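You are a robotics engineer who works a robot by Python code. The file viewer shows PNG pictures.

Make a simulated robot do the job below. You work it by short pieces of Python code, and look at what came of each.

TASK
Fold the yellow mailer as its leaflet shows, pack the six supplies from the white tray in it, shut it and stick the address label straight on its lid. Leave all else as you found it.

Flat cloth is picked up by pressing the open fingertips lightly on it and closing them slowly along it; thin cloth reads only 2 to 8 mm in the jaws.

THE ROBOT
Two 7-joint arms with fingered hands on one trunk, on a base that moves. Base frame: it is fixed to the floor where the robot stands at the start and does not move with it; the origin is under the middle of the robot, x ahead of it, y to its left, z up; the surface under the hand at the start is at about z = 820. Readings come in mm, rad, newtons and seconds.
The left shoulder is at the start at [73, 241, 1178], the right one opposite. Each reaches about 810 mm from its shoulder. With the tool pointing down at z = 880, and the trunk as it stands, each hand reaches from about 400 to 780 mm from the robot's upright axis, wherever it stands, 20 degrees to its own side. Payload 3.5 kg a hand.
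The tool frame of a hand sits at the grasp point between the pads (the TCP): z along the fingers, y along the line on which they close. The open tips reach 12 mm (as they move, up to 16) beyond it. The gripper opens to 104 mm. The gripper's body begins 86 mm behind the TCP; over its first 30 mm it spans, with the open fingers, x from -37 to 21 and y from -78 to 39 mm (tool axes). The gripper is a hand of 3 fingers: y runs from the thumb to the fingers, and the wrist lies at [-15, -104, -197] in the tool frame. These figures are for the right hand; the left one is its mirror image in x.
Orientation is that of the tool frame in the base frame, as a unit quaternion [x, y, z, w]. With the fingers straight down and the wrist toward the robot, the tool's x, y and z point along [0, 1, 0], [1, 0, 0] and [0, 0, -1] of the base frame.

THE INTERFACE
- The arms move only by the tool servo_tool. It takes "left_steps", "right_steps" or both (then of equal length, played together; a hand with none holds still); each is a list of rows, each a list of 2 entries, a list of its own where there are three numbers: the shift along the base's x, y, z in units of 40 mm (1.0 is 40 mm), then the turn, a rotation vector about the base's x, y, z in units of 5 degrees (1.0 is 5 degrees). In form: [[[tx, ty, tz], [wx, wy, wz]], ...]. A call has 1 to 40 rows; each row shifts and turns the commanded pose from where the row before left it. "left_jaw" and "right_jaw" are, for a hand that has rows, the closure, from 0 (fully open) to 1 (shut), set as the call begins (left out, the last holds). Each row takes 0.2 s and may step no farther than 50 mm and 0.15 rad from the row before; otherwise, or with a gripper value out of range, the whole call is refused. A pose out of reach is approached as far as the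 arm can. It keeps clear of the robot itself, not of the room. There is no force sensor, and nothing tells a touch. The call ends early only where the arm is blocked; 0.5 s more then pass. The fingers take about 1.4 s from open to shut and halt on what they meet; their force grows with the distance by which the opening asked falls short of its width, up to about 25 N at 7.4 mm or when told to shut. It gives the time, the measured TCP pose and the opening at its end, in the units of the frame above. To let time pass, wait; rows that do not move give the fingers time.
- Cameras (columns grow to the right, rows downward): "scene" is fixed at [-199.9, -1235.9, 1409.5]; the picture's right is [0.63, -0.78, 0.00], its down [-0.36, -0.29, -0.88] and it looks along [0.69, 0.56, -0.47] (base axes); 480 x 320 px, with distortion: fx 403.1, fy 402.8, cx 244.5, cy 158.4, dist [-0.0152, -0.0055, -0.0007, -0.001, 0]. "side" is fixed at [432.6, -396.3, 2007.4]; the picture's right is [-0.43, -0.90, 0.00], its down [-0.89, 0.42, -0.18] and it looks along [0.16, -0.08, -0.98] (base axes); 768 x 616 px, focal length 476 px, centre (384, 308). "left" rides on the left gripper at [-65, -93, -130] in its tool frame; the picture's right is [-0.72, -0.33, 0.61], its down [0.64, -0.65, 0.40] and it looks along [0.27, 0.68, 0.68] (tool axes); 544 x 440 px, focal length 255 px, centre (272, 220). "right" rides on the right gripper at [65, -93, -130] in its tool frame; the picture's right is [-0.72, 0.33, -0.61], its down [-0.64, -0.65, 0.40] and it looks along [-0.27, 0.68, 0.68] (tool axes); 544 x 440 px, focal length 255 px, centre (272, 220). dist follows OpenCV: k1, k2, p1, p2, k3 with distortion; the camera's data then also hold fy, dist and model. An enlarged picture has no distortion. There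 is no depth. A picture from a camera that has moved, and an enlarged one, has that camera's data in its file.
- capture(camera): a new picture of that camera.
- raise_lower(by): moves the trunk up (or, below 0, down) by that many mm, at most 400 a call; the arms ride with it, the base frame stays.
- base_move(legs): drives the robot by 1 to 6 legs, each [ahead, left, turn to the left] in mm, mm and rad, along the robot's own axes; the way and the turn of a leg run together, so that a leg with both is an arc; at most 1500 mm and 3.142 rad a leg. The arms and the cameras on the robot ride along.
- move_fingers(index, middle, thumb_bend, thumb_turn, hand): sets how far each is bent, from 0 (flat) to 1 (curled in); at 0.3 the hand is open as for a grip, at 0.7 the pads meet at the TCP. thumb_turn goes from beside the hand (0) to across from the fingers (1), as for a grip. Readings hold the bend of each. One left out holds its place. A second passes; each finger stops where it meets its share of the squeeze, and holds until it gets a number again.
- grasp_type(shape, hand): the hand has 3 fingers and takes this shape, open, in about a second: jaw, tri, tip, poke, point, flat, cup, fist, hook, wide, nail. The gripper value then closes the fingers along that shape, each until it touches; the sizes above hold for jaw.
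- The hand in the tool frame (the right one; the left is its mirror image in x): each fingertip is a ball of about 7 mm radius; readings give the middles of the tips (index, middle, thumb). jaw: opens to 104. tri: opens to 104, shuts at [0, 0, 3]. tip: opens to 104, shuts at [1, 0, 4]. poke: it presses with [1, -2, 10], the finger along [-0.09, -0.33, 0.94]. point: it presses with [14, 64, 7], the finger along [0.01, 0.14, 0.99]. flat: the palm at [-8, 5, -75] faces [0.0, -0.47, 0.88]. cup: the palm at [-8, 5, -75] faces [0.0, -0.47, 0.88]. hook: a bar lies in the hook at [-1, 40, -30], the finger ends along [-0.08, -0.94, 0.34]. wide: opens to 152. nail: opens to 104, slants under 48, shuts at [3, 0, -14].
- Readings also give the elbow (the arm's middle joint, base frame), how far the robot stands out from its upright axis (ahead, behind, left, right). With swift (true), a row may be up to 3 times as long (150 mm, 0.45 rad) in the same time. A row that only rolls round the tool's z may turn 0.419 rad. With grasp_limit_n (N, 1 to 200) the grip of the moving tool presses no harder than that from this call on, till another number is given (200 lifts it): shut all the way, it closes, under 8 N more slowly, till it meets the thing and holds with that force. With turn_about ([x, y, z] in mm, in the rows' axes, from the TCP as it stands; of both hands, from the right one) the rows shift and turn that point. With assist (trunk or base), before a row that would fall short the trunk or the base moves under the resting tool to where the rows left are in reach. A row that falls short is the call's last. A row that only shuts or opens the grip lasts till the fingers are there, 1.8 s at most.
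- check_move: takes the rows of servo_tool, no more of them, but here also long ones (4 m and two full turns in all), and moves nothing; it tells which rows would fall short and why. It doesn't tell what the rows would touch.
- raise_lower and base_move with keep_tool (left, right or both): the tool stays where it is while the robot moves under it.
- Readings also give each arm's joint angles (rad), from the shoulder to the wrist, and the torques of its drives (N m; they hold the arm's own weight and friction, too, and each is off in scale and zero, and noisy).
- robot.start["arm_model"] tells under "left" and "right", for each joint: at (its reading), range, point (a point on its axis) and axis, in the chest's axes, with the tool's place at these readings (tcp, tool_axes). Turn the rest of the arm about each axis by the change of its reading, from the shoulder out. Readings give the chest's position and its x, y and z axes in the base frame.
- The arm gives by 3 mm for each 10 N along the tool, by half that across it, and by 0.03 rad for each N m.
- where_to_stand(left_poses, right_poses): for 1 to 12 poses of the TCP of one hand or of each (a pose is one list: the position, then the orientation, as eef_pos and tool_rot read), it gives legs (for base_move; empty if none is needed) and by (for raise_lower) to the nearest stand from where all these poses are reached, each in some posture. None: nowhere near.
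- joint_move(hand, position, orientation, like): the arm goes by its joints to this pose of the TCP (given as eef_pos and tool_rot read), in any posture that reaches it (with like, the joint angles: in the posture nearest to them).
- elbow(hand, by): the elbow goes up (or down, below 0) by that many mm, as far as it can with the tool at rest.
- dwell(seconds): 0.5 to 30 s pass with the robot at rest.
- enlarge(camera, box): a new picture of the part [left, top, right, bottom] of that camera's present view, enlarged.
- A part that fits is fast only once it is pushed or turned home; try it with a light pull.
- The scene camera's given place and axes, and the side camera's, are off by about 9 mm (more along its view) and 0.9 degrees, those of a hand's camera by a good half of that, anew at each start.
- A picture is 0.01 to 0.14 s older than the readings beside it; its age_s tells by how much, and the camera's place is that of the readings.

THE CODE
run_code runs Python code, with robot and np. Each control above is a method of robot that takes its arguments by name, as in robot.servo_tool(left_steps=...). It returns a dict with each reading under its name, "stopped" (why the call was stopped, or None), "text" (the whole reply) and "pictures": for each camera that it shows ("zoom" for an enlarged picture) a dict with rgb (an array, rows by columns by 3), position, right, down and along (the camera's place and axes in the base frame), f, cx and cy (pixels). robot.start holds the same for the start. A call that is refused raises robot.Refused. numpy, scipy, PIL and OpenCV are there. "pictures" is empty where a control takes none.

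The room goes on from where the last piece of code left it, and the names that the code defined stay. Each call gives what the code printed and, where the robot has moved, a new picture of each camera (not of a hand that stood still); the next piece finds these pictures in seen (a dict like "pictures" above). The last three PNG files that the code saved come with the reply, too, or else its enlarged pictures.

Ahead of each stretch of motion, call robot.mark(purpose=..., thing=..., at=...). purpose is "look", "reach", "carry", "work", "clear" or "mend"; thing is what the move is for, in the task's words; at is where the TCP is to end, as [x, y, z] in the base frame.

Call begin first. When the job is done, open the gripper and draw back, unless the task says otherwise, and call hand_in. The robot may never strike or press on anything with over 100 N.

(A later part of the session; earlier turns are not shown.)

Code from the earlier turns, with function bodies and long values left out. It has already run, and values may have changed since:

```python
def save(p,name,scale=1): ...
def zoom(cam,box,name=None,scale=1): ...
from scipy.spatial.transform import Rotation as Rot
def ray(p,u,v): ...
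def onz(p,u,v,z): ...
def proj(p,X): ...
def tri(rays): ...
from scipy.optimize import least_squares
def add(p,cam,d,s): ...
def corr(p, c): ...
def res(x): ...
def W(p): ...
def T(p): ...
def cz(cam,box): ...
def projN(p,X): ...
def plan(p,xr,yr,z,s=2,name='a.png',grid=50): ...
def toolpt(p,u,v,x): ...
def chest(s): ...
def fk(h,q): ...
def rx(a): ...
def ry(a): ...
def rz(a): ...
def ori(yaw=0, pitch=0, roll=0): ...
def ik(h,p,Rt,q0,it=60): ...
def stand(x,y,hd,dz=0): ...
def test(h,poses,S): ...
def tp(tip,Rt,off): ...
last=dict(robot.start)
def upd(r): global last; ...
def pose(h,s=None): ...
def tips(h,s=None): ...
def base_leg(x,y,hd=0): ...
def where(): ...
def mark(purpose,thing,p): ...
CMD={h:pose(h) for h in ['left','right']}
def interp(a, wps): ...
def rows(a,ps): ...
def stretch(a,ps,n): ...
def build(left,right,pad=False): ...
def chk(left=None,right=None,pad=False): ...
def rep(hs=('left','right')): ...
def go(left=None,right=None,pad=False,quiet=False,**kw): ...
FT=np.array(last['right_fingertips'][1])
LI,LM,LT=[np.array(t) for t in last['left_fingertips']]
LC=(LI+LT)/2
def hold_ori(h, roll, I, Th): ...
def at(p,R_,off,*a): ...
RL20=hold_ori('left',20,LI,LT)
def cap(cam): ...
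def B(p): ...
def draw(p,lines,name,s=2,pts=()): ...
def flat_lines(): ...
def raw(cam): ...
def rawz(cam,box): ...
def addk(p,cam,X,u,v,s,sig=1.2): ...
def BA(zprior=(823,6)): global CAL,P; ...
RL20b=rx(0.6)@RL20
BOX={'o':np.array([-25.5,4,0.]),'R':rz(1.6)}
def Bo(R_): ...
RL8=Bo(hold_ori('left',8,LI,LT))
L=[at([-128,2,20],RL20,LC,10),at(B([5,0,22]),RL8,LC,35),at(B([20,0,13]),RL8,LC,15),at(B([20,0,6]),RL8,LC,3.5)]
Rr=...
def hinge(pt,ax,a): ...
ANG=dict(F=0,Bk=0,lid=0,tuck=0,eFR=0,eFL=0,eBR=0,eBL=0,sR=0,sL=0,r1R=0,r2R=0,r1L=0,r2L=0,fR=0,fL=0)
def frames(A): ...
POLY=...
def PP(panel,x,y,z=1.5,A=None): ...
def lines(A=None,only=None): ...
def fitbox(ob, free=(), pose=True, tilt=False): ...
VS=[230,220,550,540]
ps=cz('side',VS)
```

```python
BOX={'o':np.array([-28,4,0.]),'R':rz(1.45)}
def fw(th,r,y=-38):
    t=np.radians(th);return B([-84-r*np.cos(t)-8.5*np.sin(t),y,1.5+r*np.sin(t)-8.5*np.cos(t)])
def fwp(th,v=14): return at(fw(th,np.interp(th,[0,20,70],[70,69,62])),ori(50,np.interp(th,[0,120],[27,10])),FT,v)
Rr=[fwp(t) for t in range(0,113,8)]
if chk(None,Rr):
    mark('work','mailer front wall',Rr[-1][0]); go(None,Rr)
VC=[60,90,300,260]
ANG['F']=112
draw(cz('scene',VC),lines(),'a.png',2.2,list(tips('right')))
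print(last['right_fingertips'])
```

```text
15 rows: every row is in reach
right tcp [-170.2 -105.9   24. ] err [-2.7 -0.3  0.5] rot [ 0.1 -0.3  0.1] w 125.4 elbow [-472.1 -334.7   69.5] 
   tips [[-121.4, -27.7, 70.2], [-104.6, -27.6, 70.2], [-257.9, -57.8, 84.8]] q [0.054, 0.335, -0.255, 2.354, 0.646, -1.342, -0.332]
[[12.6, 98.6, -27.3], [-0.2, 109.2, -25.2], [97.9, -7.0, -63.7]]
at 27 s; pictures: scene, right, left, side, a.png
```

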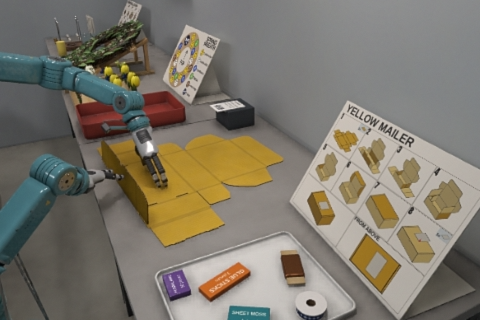

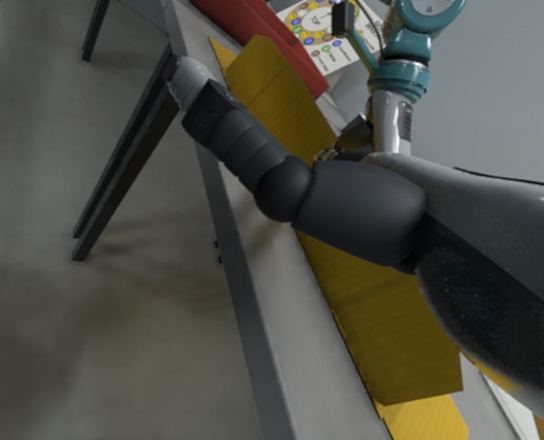

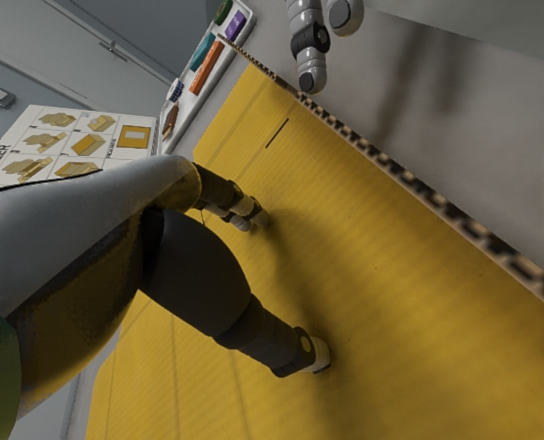

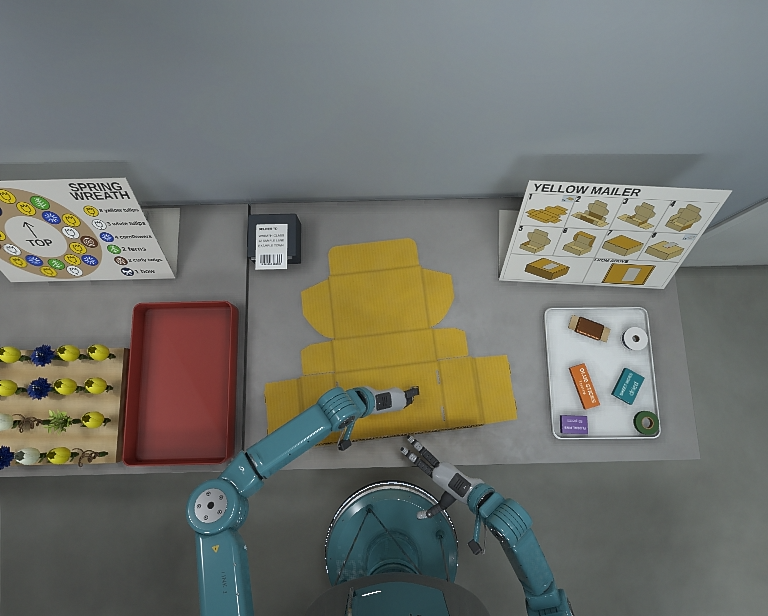

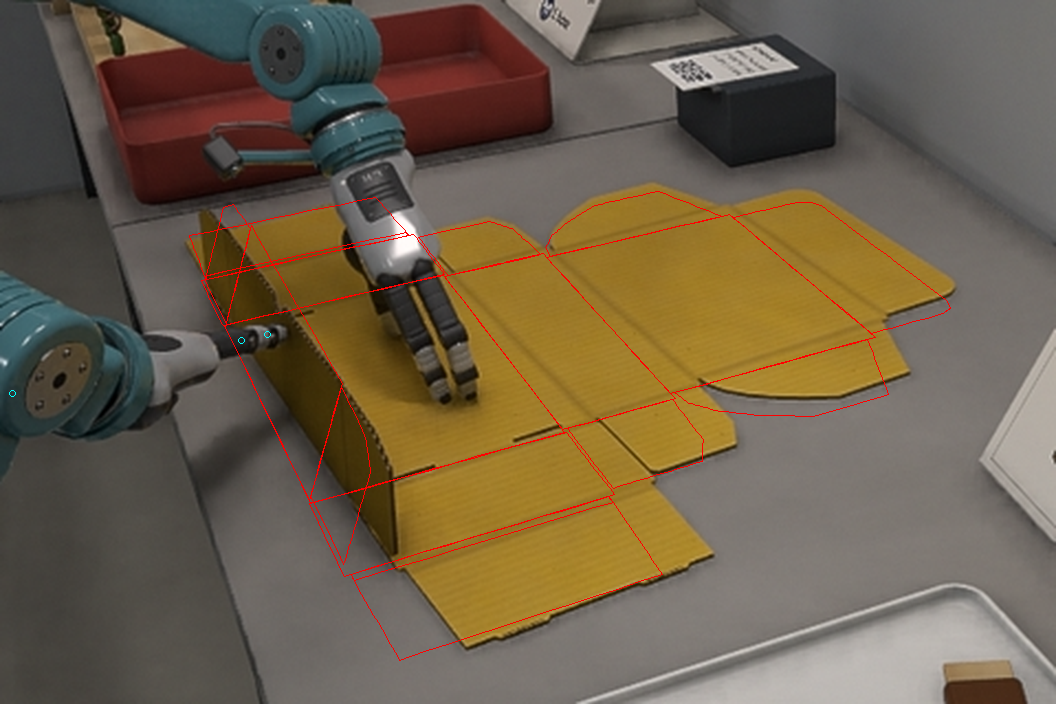

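```python
rep(); print(last['left_fingertips'],last['left_joint torques'],last['right_joint torques'])
pc=cz('scene',[90,130,240,260]); save(pc,'a.png',2.5)
ps=cz('side',[250,320,530,480]); save(ps,'b.png',1.8)
```

```text
left tcp [-0.6 -0.2 13.5] err [ 2.  -4.3  4.6] rot [-0.6 -0.3 -0.1] w 93.7 elbow [-193.8  326.7  265. ] 
   tips [[-0.8, -51.5, 9.3], [15.6, -57.4, 12.4], [-7.2, 56.3, 9.3]] q [1.396, 0.374, -1.571, 1.342, 1.587, -0.75, -0.682]
right tcp [-170.2 -105.9   24. ] err [-2.7 -0.3  0.5] rot [ 0.1 -0.3  0.1] w 125.4 elbow [-472.1 -334.7   69.5] 
   tips [[-121.4, -27.7, 70.2], [-104.6, -27.6, 70.2], [-257.9, -57.8, 84.8]] q [0.054, 0.335, -0.255, 2.354, 0.646, -1.342, -0.332]
[[-5.0, 51.0, 4.9], [11.1, 58.3, 4.2], [-2.4, -56.9, 2.4]] [6.35, -0.14, 0.68, 1.23, 0.06, -0.87, 0.14] [4.05, 0.37, 1.5, 3.55, -0.03, 1.5, 0.31]
at 30 s; pictures: a.png, b.png
```

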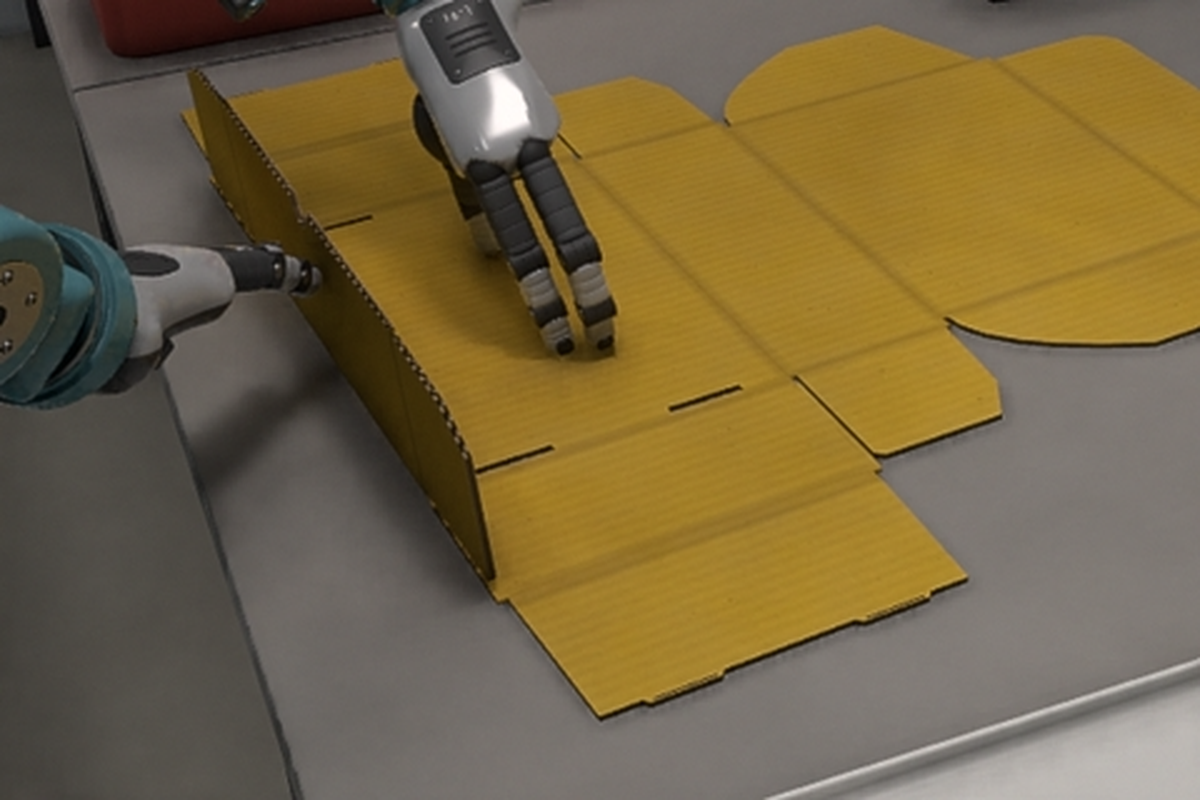

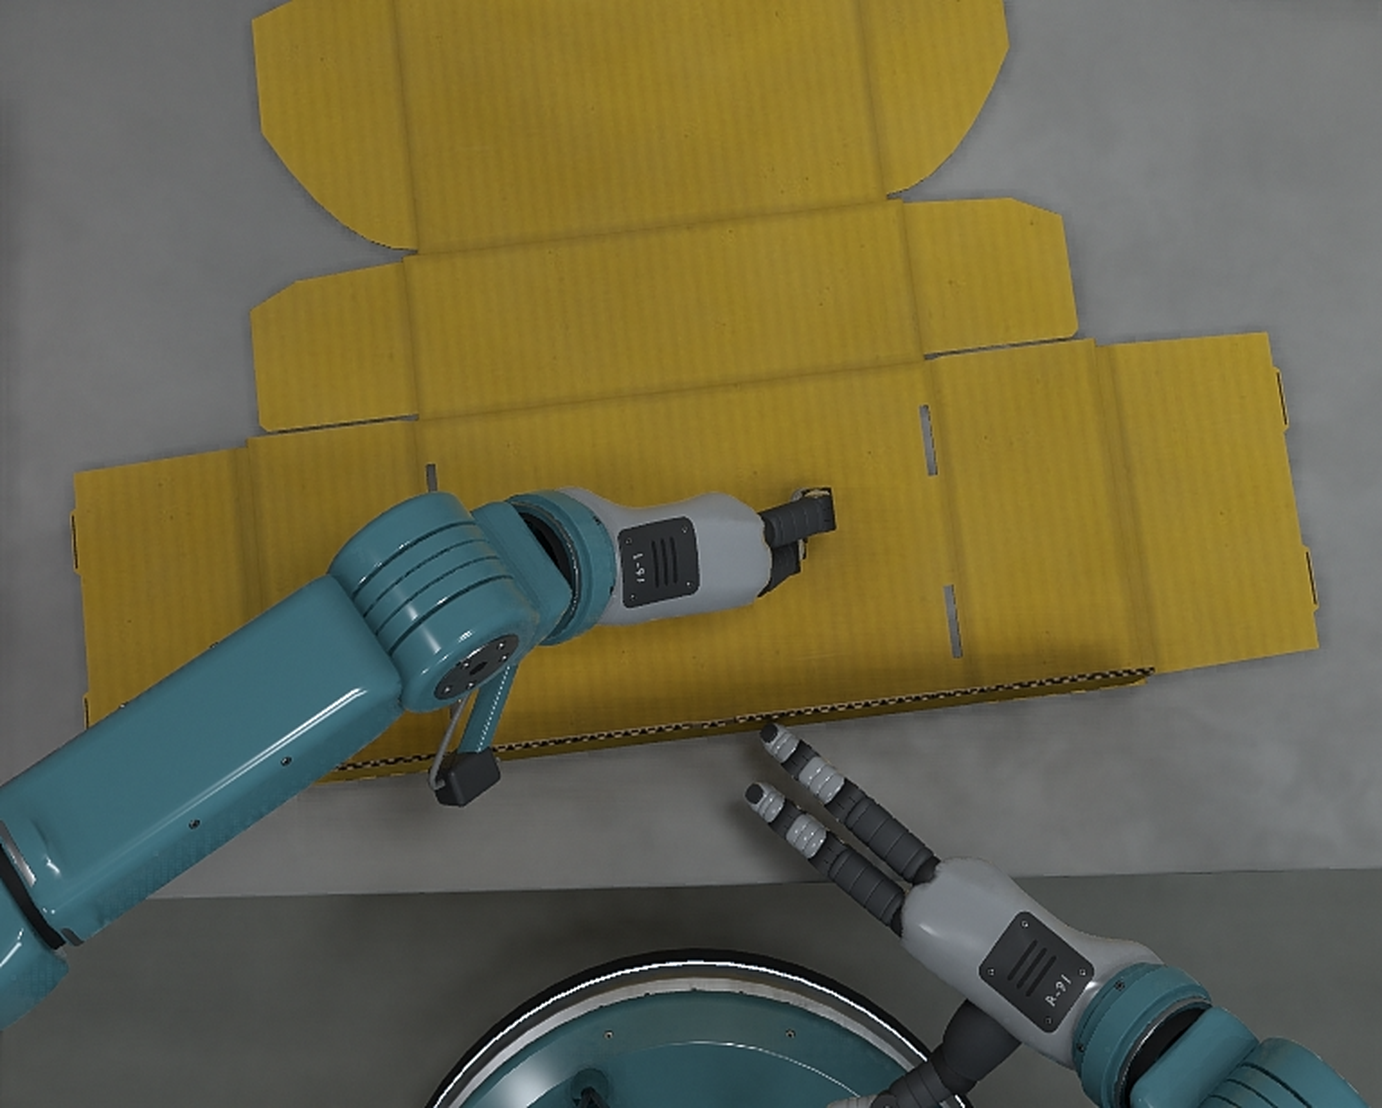

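```python
ANG['F']=90
fitbox([(ps,1.8,'r2L',78,301,74,473),(ps,1.8,'r2R',78,-301,1268,333),(ps,1.8,'r2R',-78,-301,1319,647),(ps,1.8,'eFR',-149,-206,1154,671),
(pc,2.5,'eFR',-149,-206,472,458),(pc,2.5,'eFR',-87,-206,492,578),(pc,2.5,'eFL',-149,206,192,70),(pc,2.5,'r2R',78,-301,967,578),(pc,2.5,'r2R',-78,-301,600,715)],['F'])
draw(pc,lines(),'a.png',2.5,list(tips('right')))
save(cz('right',[330,300,520,440]),'b.png',2)
print(BOX['R'].T@(tips('right')[1]-BOX['o']))
```

```text
fit [-13.9   0.8   5.5  92.7] res [-0.6  1.6 -1.3 -1.1 -0.7 -0.4  0.3  6.9  3.5 -2.7  0.3  2.7  2.9 -0.3  0.6  0.1  0.1  1.2]
[-93.  -19.6  70.2]
at 32 s; pictures: a.png, b.png
```

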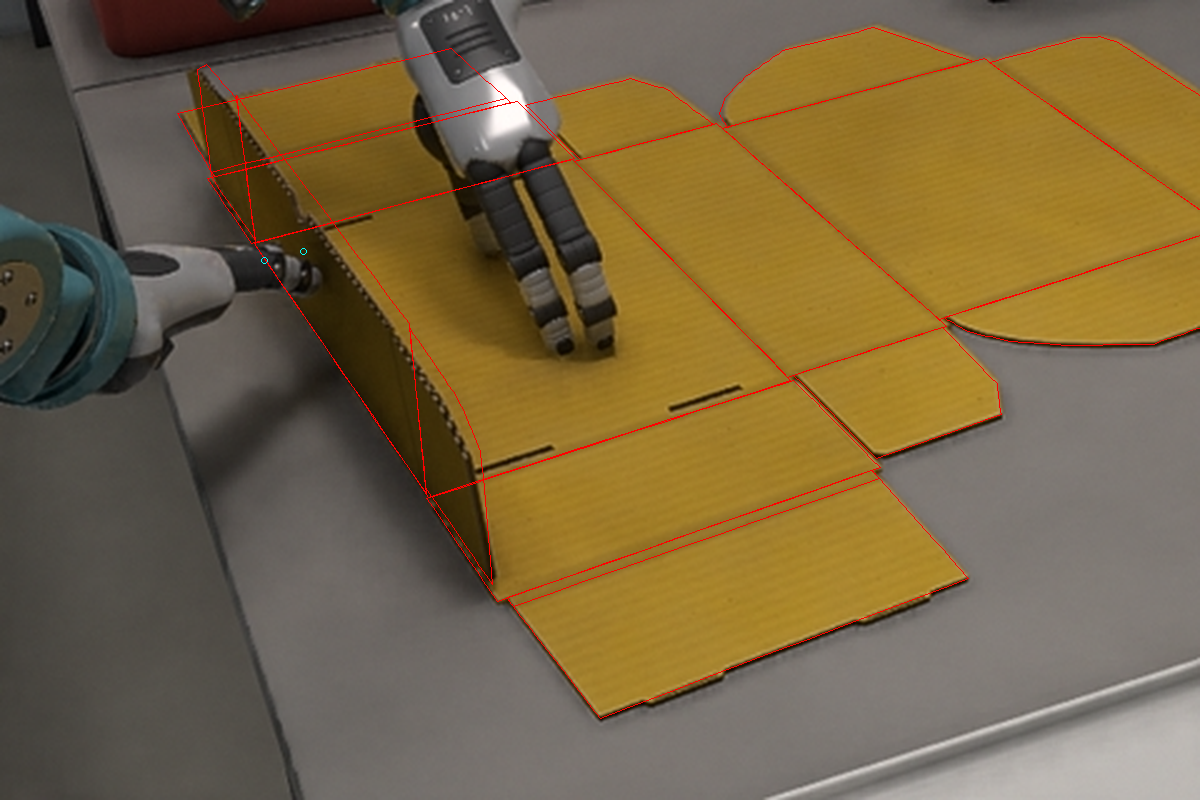

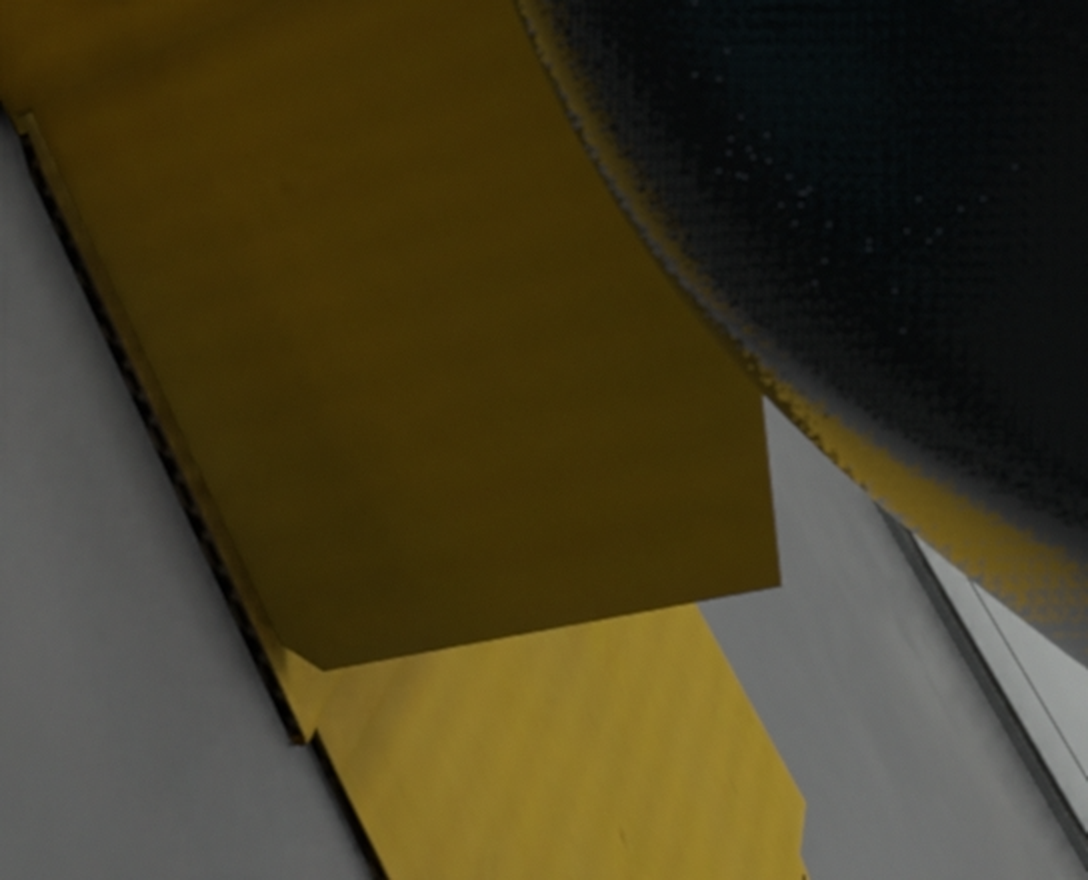

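```python
Rr=[at(fw(75,62,-30),ori(50,14),FT,8),at(fw(55,62,-30),ori(50,16),FT,12)]
mark('clear','mailer front wall',Rr[-1][0]); go(None,Rr)
print(last['right_fingertips'],last['right_joint torques'],last['left_joint torques'],last['left_fingertips']); rep(['left'])
pc=cz('scene',[90,130,240,260]); draw(pc,lines(),'a.png',2.5,list(tips('right')))
```

```text
right tcp [-207.  -107.4    1.2] err [-0.5  0.8  0.8] rot [-0.3  0.3  0.1] w 124.7 elbow [-537.4 -339.8   79.7] 
   tips [[-161.8, -33.9, 50.4], [-138.0, -40.6, 45.5], [-297.4, -63.0, 60.7]] q [-0.183, 0.363, -0.215, 2.393, 0.665, -1.122, -0.447]
[[12.4, 95.5, -24.4], [-10.1, 103.9, -17.0], [97.9, -7.0, -63.7]] [1.79, 2.22, 0.91, 3.88, 0.39, 0.83, 0.14] [5.62, 0.28, 0.68, 0.98, 0.23, -0.5, 0.08] [[-5.5, 50.8, 4.6], [11.1, 58.3, 4.2], [-0.7, -55.1, 1.0]]
left tcp [-1.6  0.7 13. ] err [ 1.1 -3.4  4.1] rot [-0.3 -0.3 -0.3] w 89.9 elbow [-193.6  321.4  265.3] 
   tips [[-2.5, -50.4, 8.6], [14.4, -56.6, 11.6], [-6.3, 55.6, 10.9]] q [1.395, 0.372, -1.571, 1.337, 1.59, -0.756, -0.689]
at 36 s; pictures: scene, right, side, a.png
```

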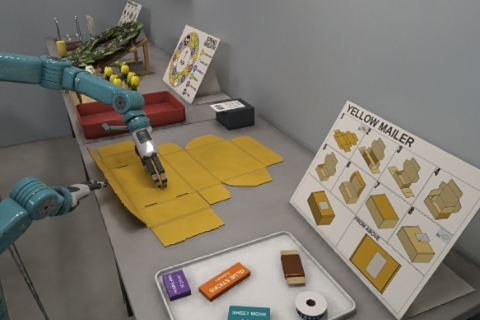

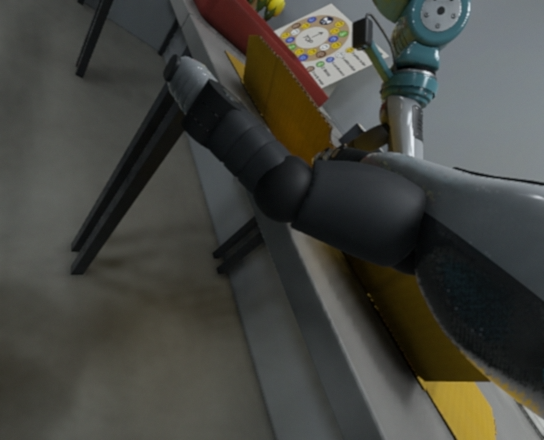

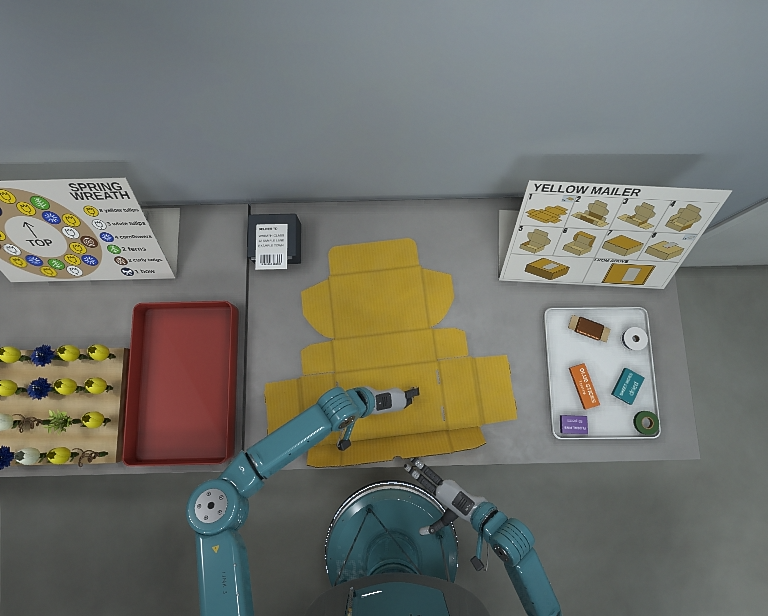

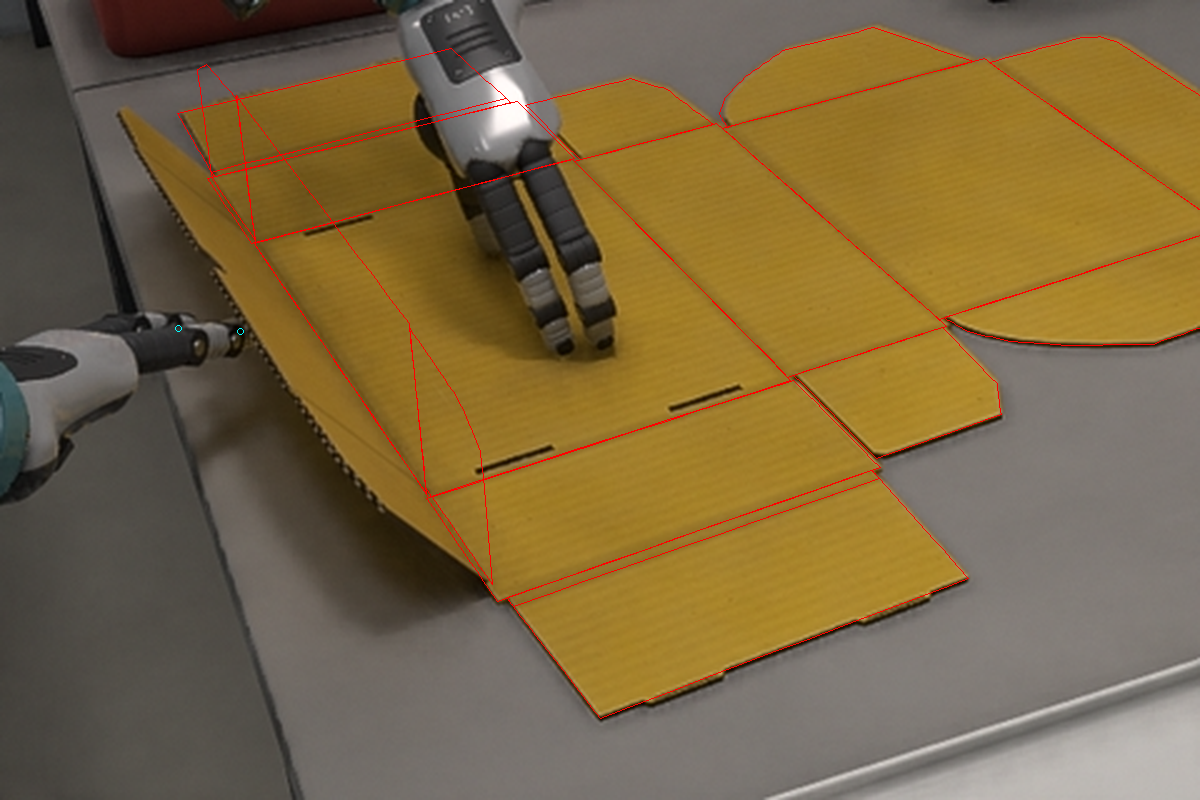

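```python
ps=cz('side',[250,320,530,480]); 
fitbox([(pc,2.5,'eFR',-149,-206,384,511),(pc,2.5,'eFL',-149,206,123,107)],['F'],pose=False)
print(BOX['R'].T@(tips('right')[1]-BOX['o']))
draw(ps,lines(),'a.png',1.6,list(tips('right')))
save(cz('left',[230,0,544,250]),'b.png',1.5)
```

```text
fit [55.9] res [-0.  -1.3 -0.8  0.4]
[-127.5  -29.4   45.5]
at 39 s; pictures: a.png, b.png
```

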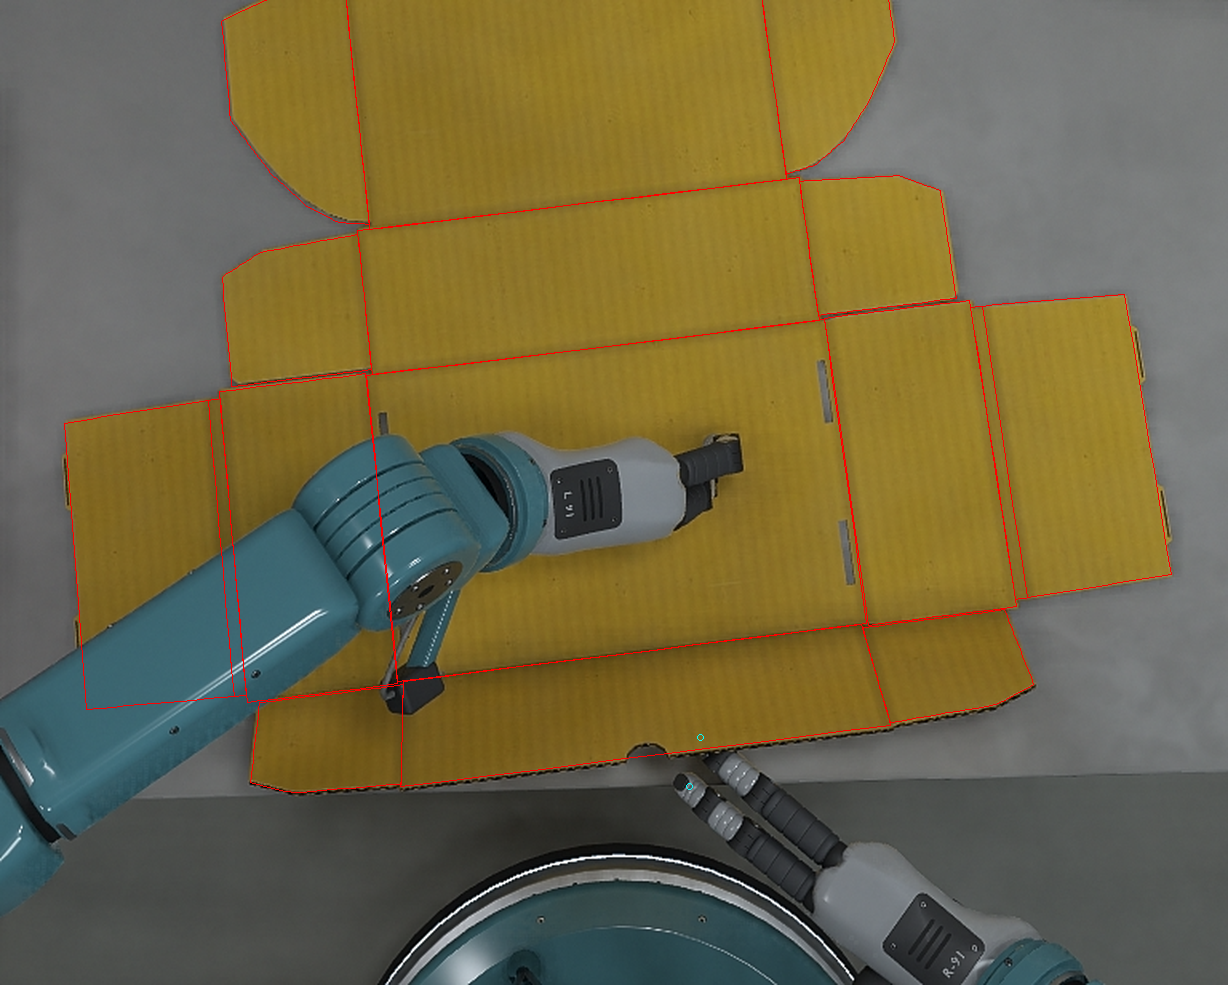

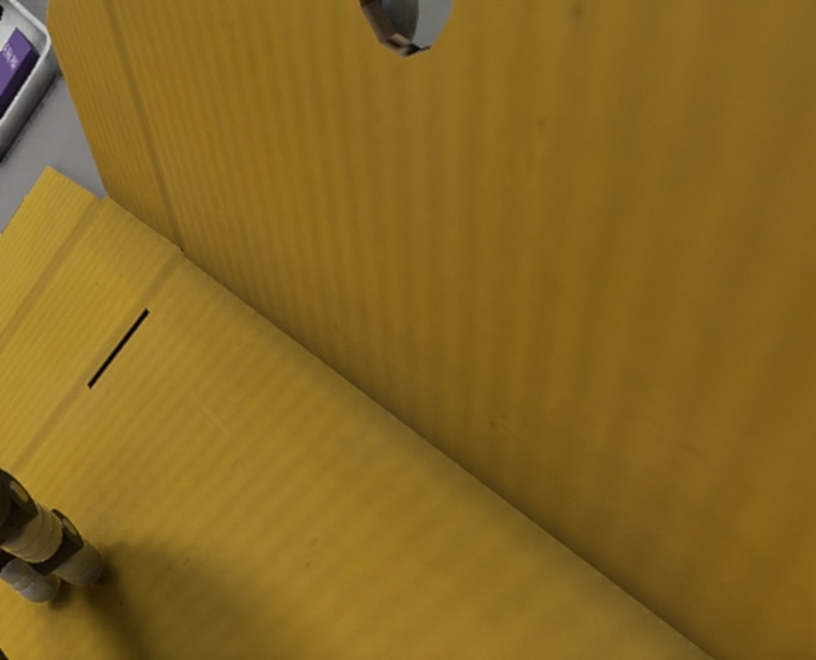

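```python
Rr=[at(fw(28,68,-30),ori(45,18),FT,14)]
mark('look','mailer front wall',Rr[-1][0]); go(None,Rr)
pc=cz('scene',[90,130,240,260]); draw(pc,lines(),'a.png',2.5,list(tips('right')))
print(last['right_joint torques'],last['left_joint torques'])
```

```text
right tcp [-233.5 -102.2  -23.9] err [-1.1  0.5  0.5] rot [0.2 0.1 0.2] w 124.6 elbow [-593.3 -329.2   93.8] 
   tips [[-183.5, -34.5, 28.9], [-158.5, -42.6, 27.8], [-321.4, -52.1, 34.8]] q [-0.374, 0.323, -0.225, 2.391, 0.574, -0.922, -0.492]
[0.17, 0.95, 0.13, 4.05, 0.39, 0.57, 0.19] [6.37, -0.13, 0.69, 1.0, -0.22, -0.5, 0.13]
at 41 s; pictures: scene, right, side, a.png
```

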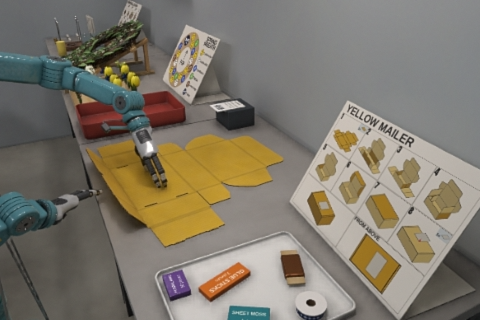

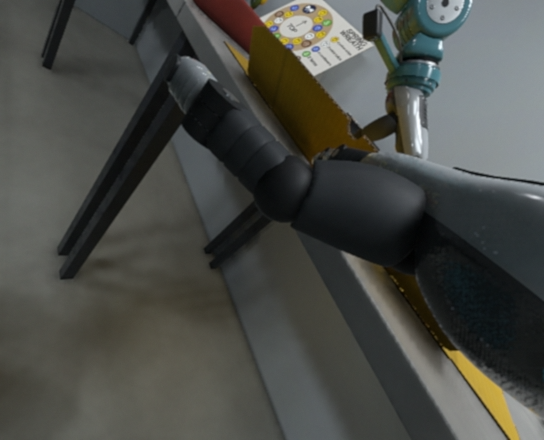

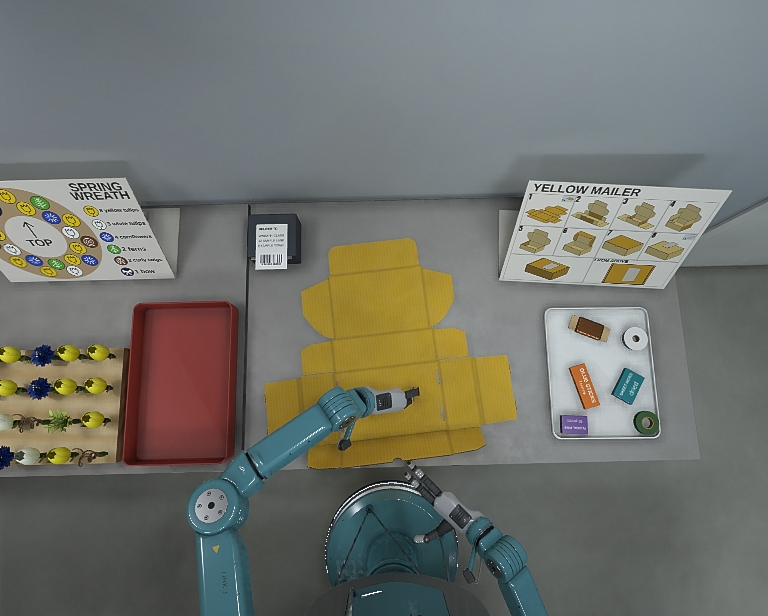

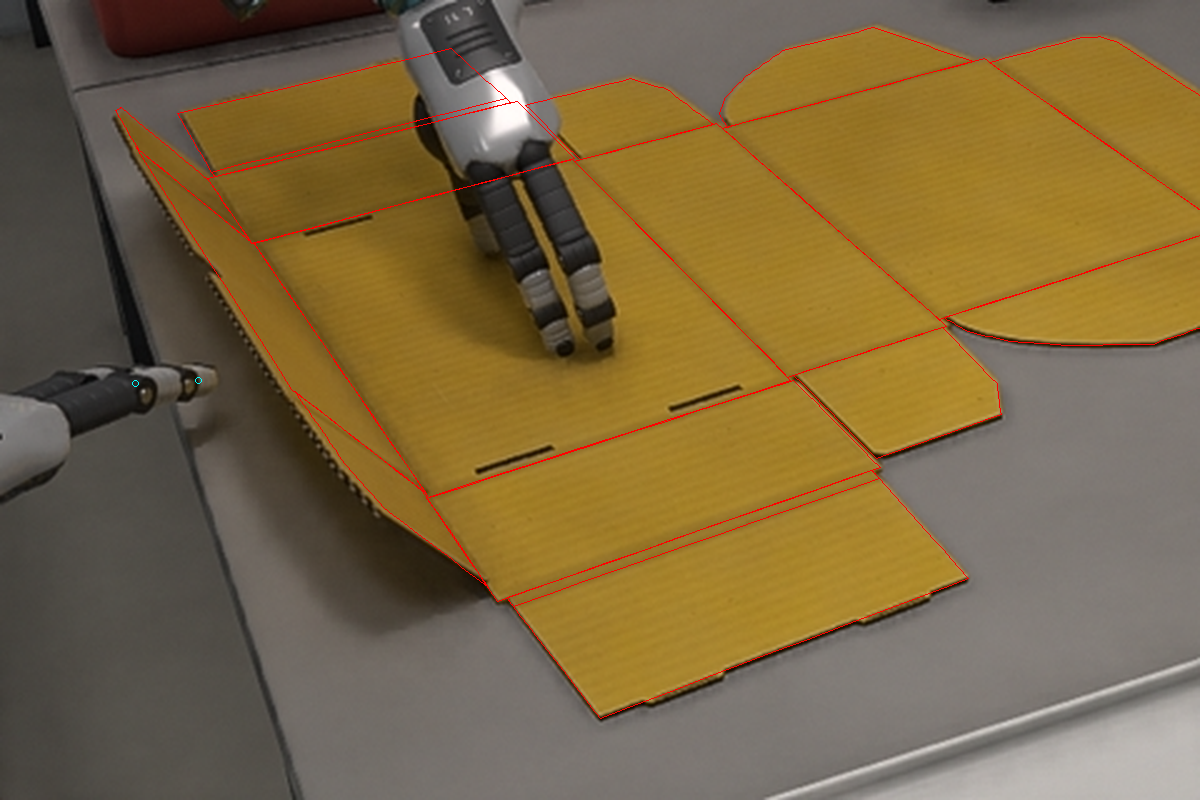

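```python
ANG['F']=54
RL5=Bo(hold_ori('left',4,LI,LT))
p,R_=CMD['left']
L=[(p+[0,0,14],R_,7),at(B([38,-18,24]),RL5,LC,8)]
mark('reach','mailer base',at(B([38,-18,3]),RL5,LC)[0])
go(L,[at(fw(42,70,-24),ori(42,18),FT,8)],left_jaw=0.2)
print(last['left_fingertips'],last['left_joint torques'])
LI2,LM2,LT2=[np.array(t) for t in last['left_fingertips']]
```

```text
left tcp [ 28.7 -13.3  24.2] err [-0.   0.4 -2.5] rot [ 0.2 -0.2 -0.5] w 85.2 elbow [-184.8  281.9  268.7] 
   tips [[29.8, -62.2, 20.7], [46.2, -59.4, 21.0], [22.7, 36.5, 21.2]] q [1.412, 0.237, -1.51, 1.093, 1.681, -0.852, -0.745]
right tcp [-230.9  -92.7   -9.1] err [-1.3 -0.5 -0.8] rot [ 0.2 -0.1  0. ] w 124.7 elbow [-597.5 -301.    91.3] 
   tips [[-177.4, -27.9, 43.9], [-152.9, -37.3, 42.9], [-316.1, -37.8, 49.4]] q [-0.379, 0.225, -0.241, 2.445, 0.459, -0.991, -0.452]
[[-6.0, 48.6, 3.4], [10.6, 48.1, 4.4], [0.9, -50.1, 2.7]] [10.72, -0.37, 4.31, 1.3, 0.39, 0.31, 0.1]
at 45 s; pictures: scene, right, left, side
```

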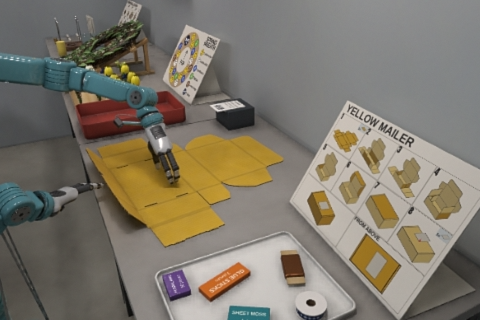

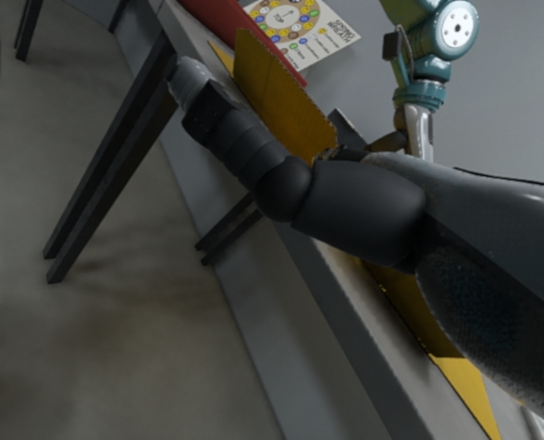

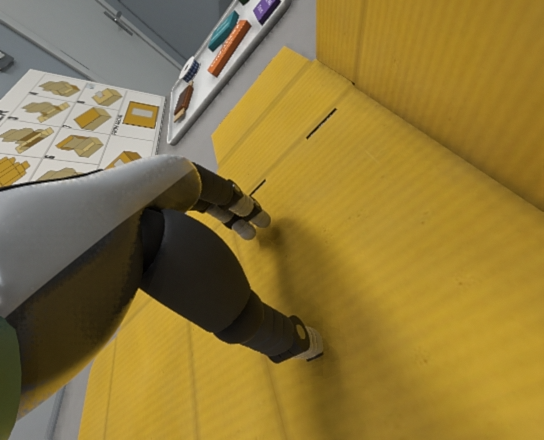

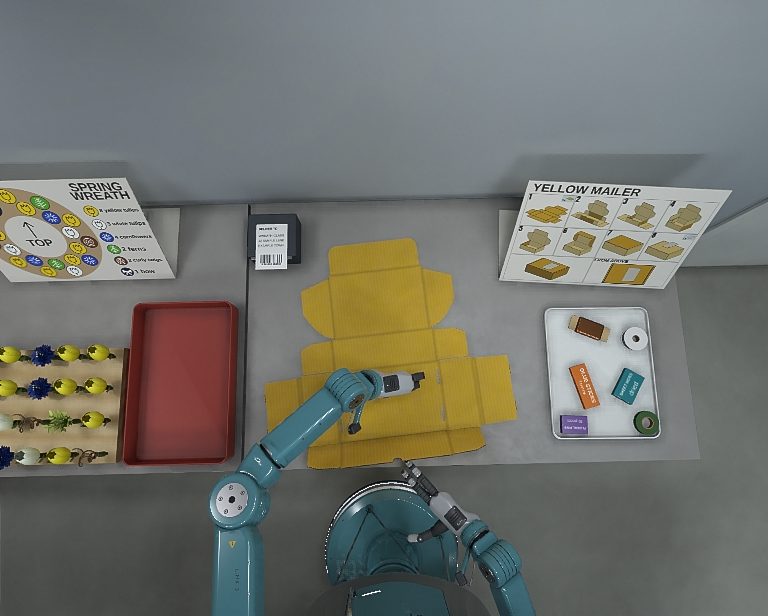

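```python
mark('work','mailer base',at(B([38,-18,3]),RL5,LC)[0])
go([at(B([38,-18,12]),RL5,LC,12),at(B([38,-18,3]),RL5,LC,4.5)])
print(last['left_fingertips'],last['left_joint torques'])
def fwp(th,v=12): return at(fw(th,69,-26),ori(47,np.interp(th,[40,130],[19,8])),FT,v)
Rr=[fwp(t) for t in range(50,135,7)]
if chk(None,Rr):
    mark('work','mailer front wall',Rr[-1][0]); go(None,Rr)
print(last['right_fingertips'],last['right_joint torques'])
ANG['F']=130
pc=cz('scene',[90,130,240,260]); draw(pc,lines(),'a.png',2.5,list(tips('right')))
```

```text
left tcp [ 29.8 -15.8  13.9] err [ 1.1 -2.1  8.2] rot [ 0.  -0.  -0.3] w 81.2 elbow [-186.2  274.   267.1] 
   tips [[31.8, -63.2, 9.7], [47.5, -61.9, 10.7], [22.3, 35.9, 10.4]] q [1.401, 0.215, -1.532, 1.04, 1.717, -0.831, -0.787]
[[-5.2, 47.1, 4.3], [10.6, 48.1, 4.4], [-0.2, -52.3, 3.0]] [4.94, 1.25, -0.35, 0.3, -1.26, -0.19, 0.0]
14 rows: every row is in reach
right tcp [-130.3  -96.5   26.4] err [-0.1 -0.   2.5] rot [ 0.3 -0.9  0.1] w 124.7 elbow [-431.4 -299.9   64.4] 
   tips [[-77.9, -21.5, 65.1], [-57.8, -33.4, 53.9], [-213.7, -41.8, 87.5]] q [0.199, 0.223, -0.281, 2.234, 0.553, -1.442, -0.311]
[[12.4, 95.5, -24.4], [-10.3, 98.7, -12.4], [97.9, -7.0, -63.7]] [3.57, 0.72, 0.67, 2.52, -0.23, 0.23, 0.28]
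at 49 s; pictures: scene, right, left, side, a.png
```

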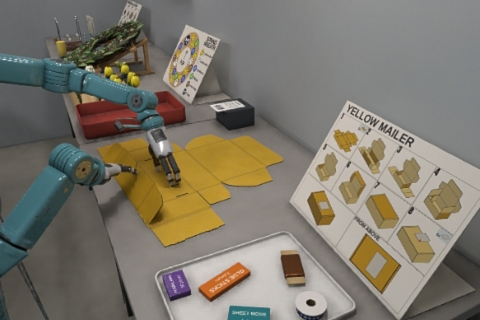

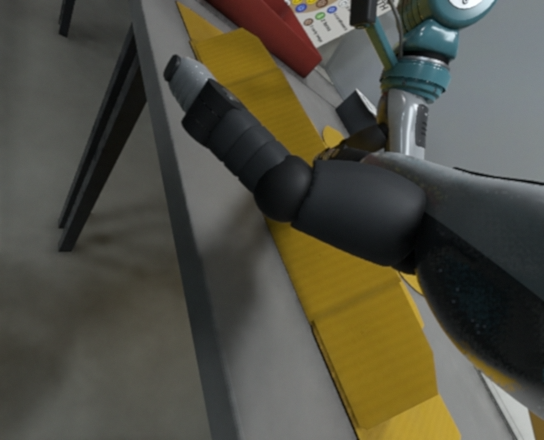

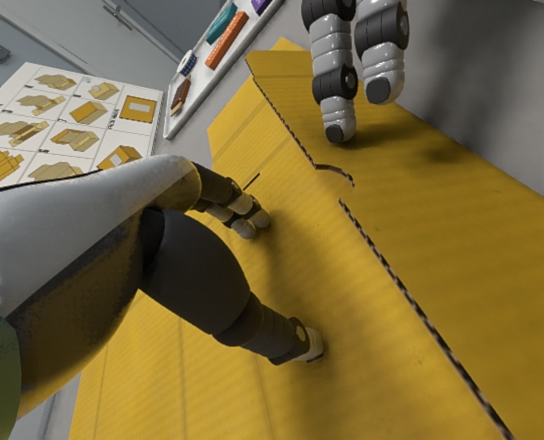

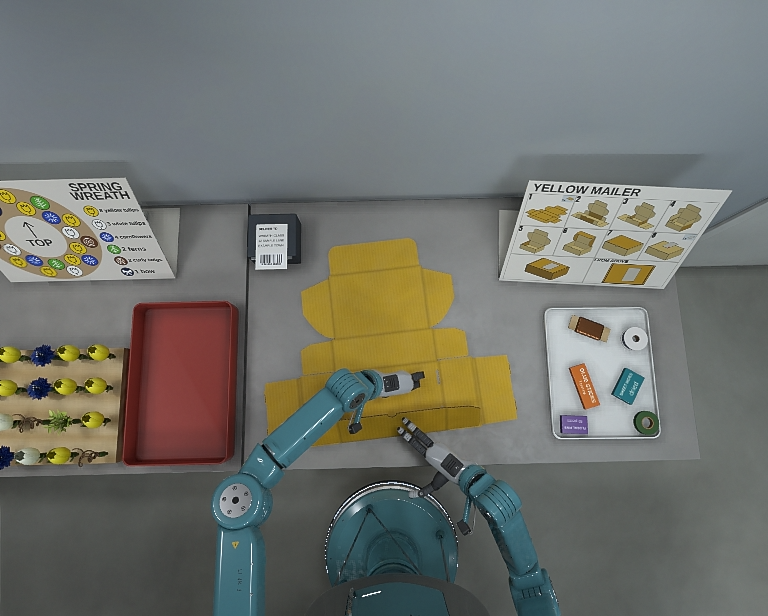

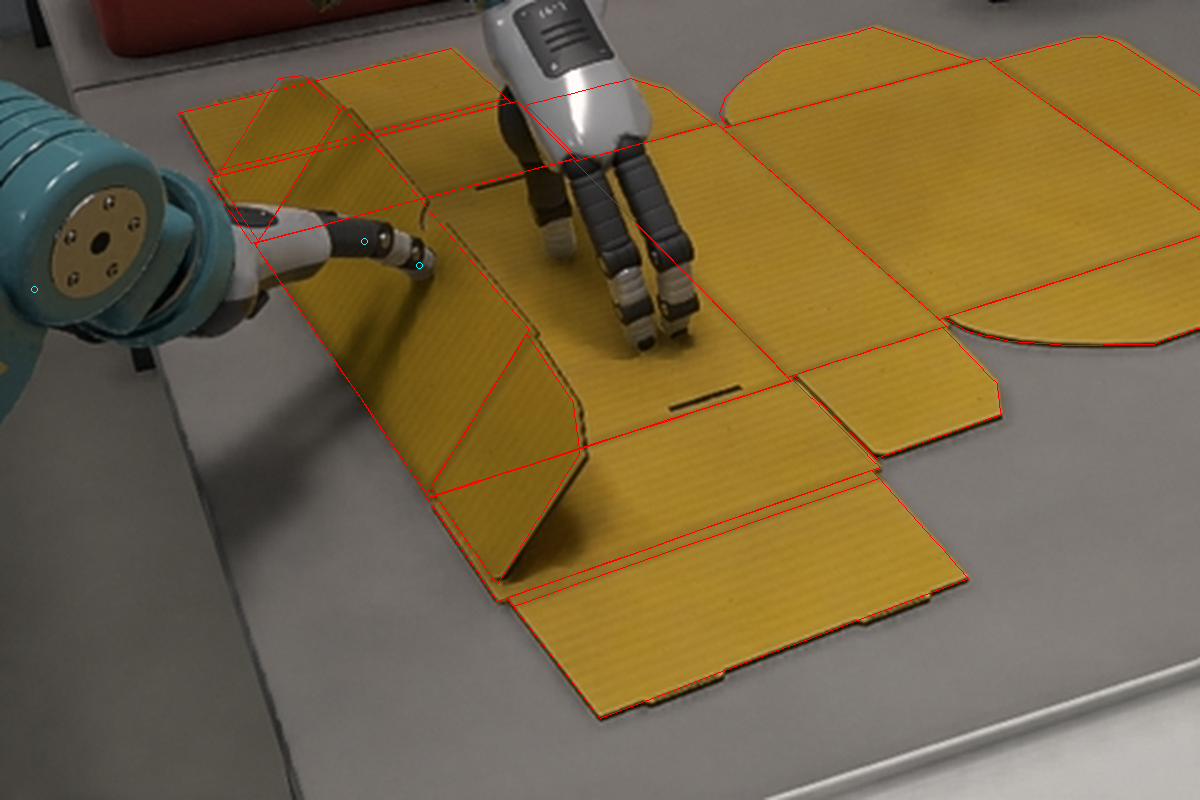

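```python
Rr=[fwp(t,16) for t in (120,106,92,78,68)]
mark('clear','mailer front wall',Rr[-1][0]); go(None,Rr)
ANG['F']=90
pc=cz('scene',[90,130,240,260]); draw(pc,lines(),'a.png',2.5,list(tips('right')))
```

```text
right tcp [-203.3  -96.9   23.8] err [-1.5  3.   7.8] rot [ 1.2 -2.1  0.5] w 124.7 elbow [-542.1 -321.8   75. ] 
   tips [[-156.6, -26.6, 76.2], [-133.9, -30.4, 76.5], [-293.7, -49.6, 81.0]] q [-0.182, 0.293, -0.218, 2.452, 0.59, -1.161, -0.414]
at 51 s; pictures: scene, right, side, a.png
```

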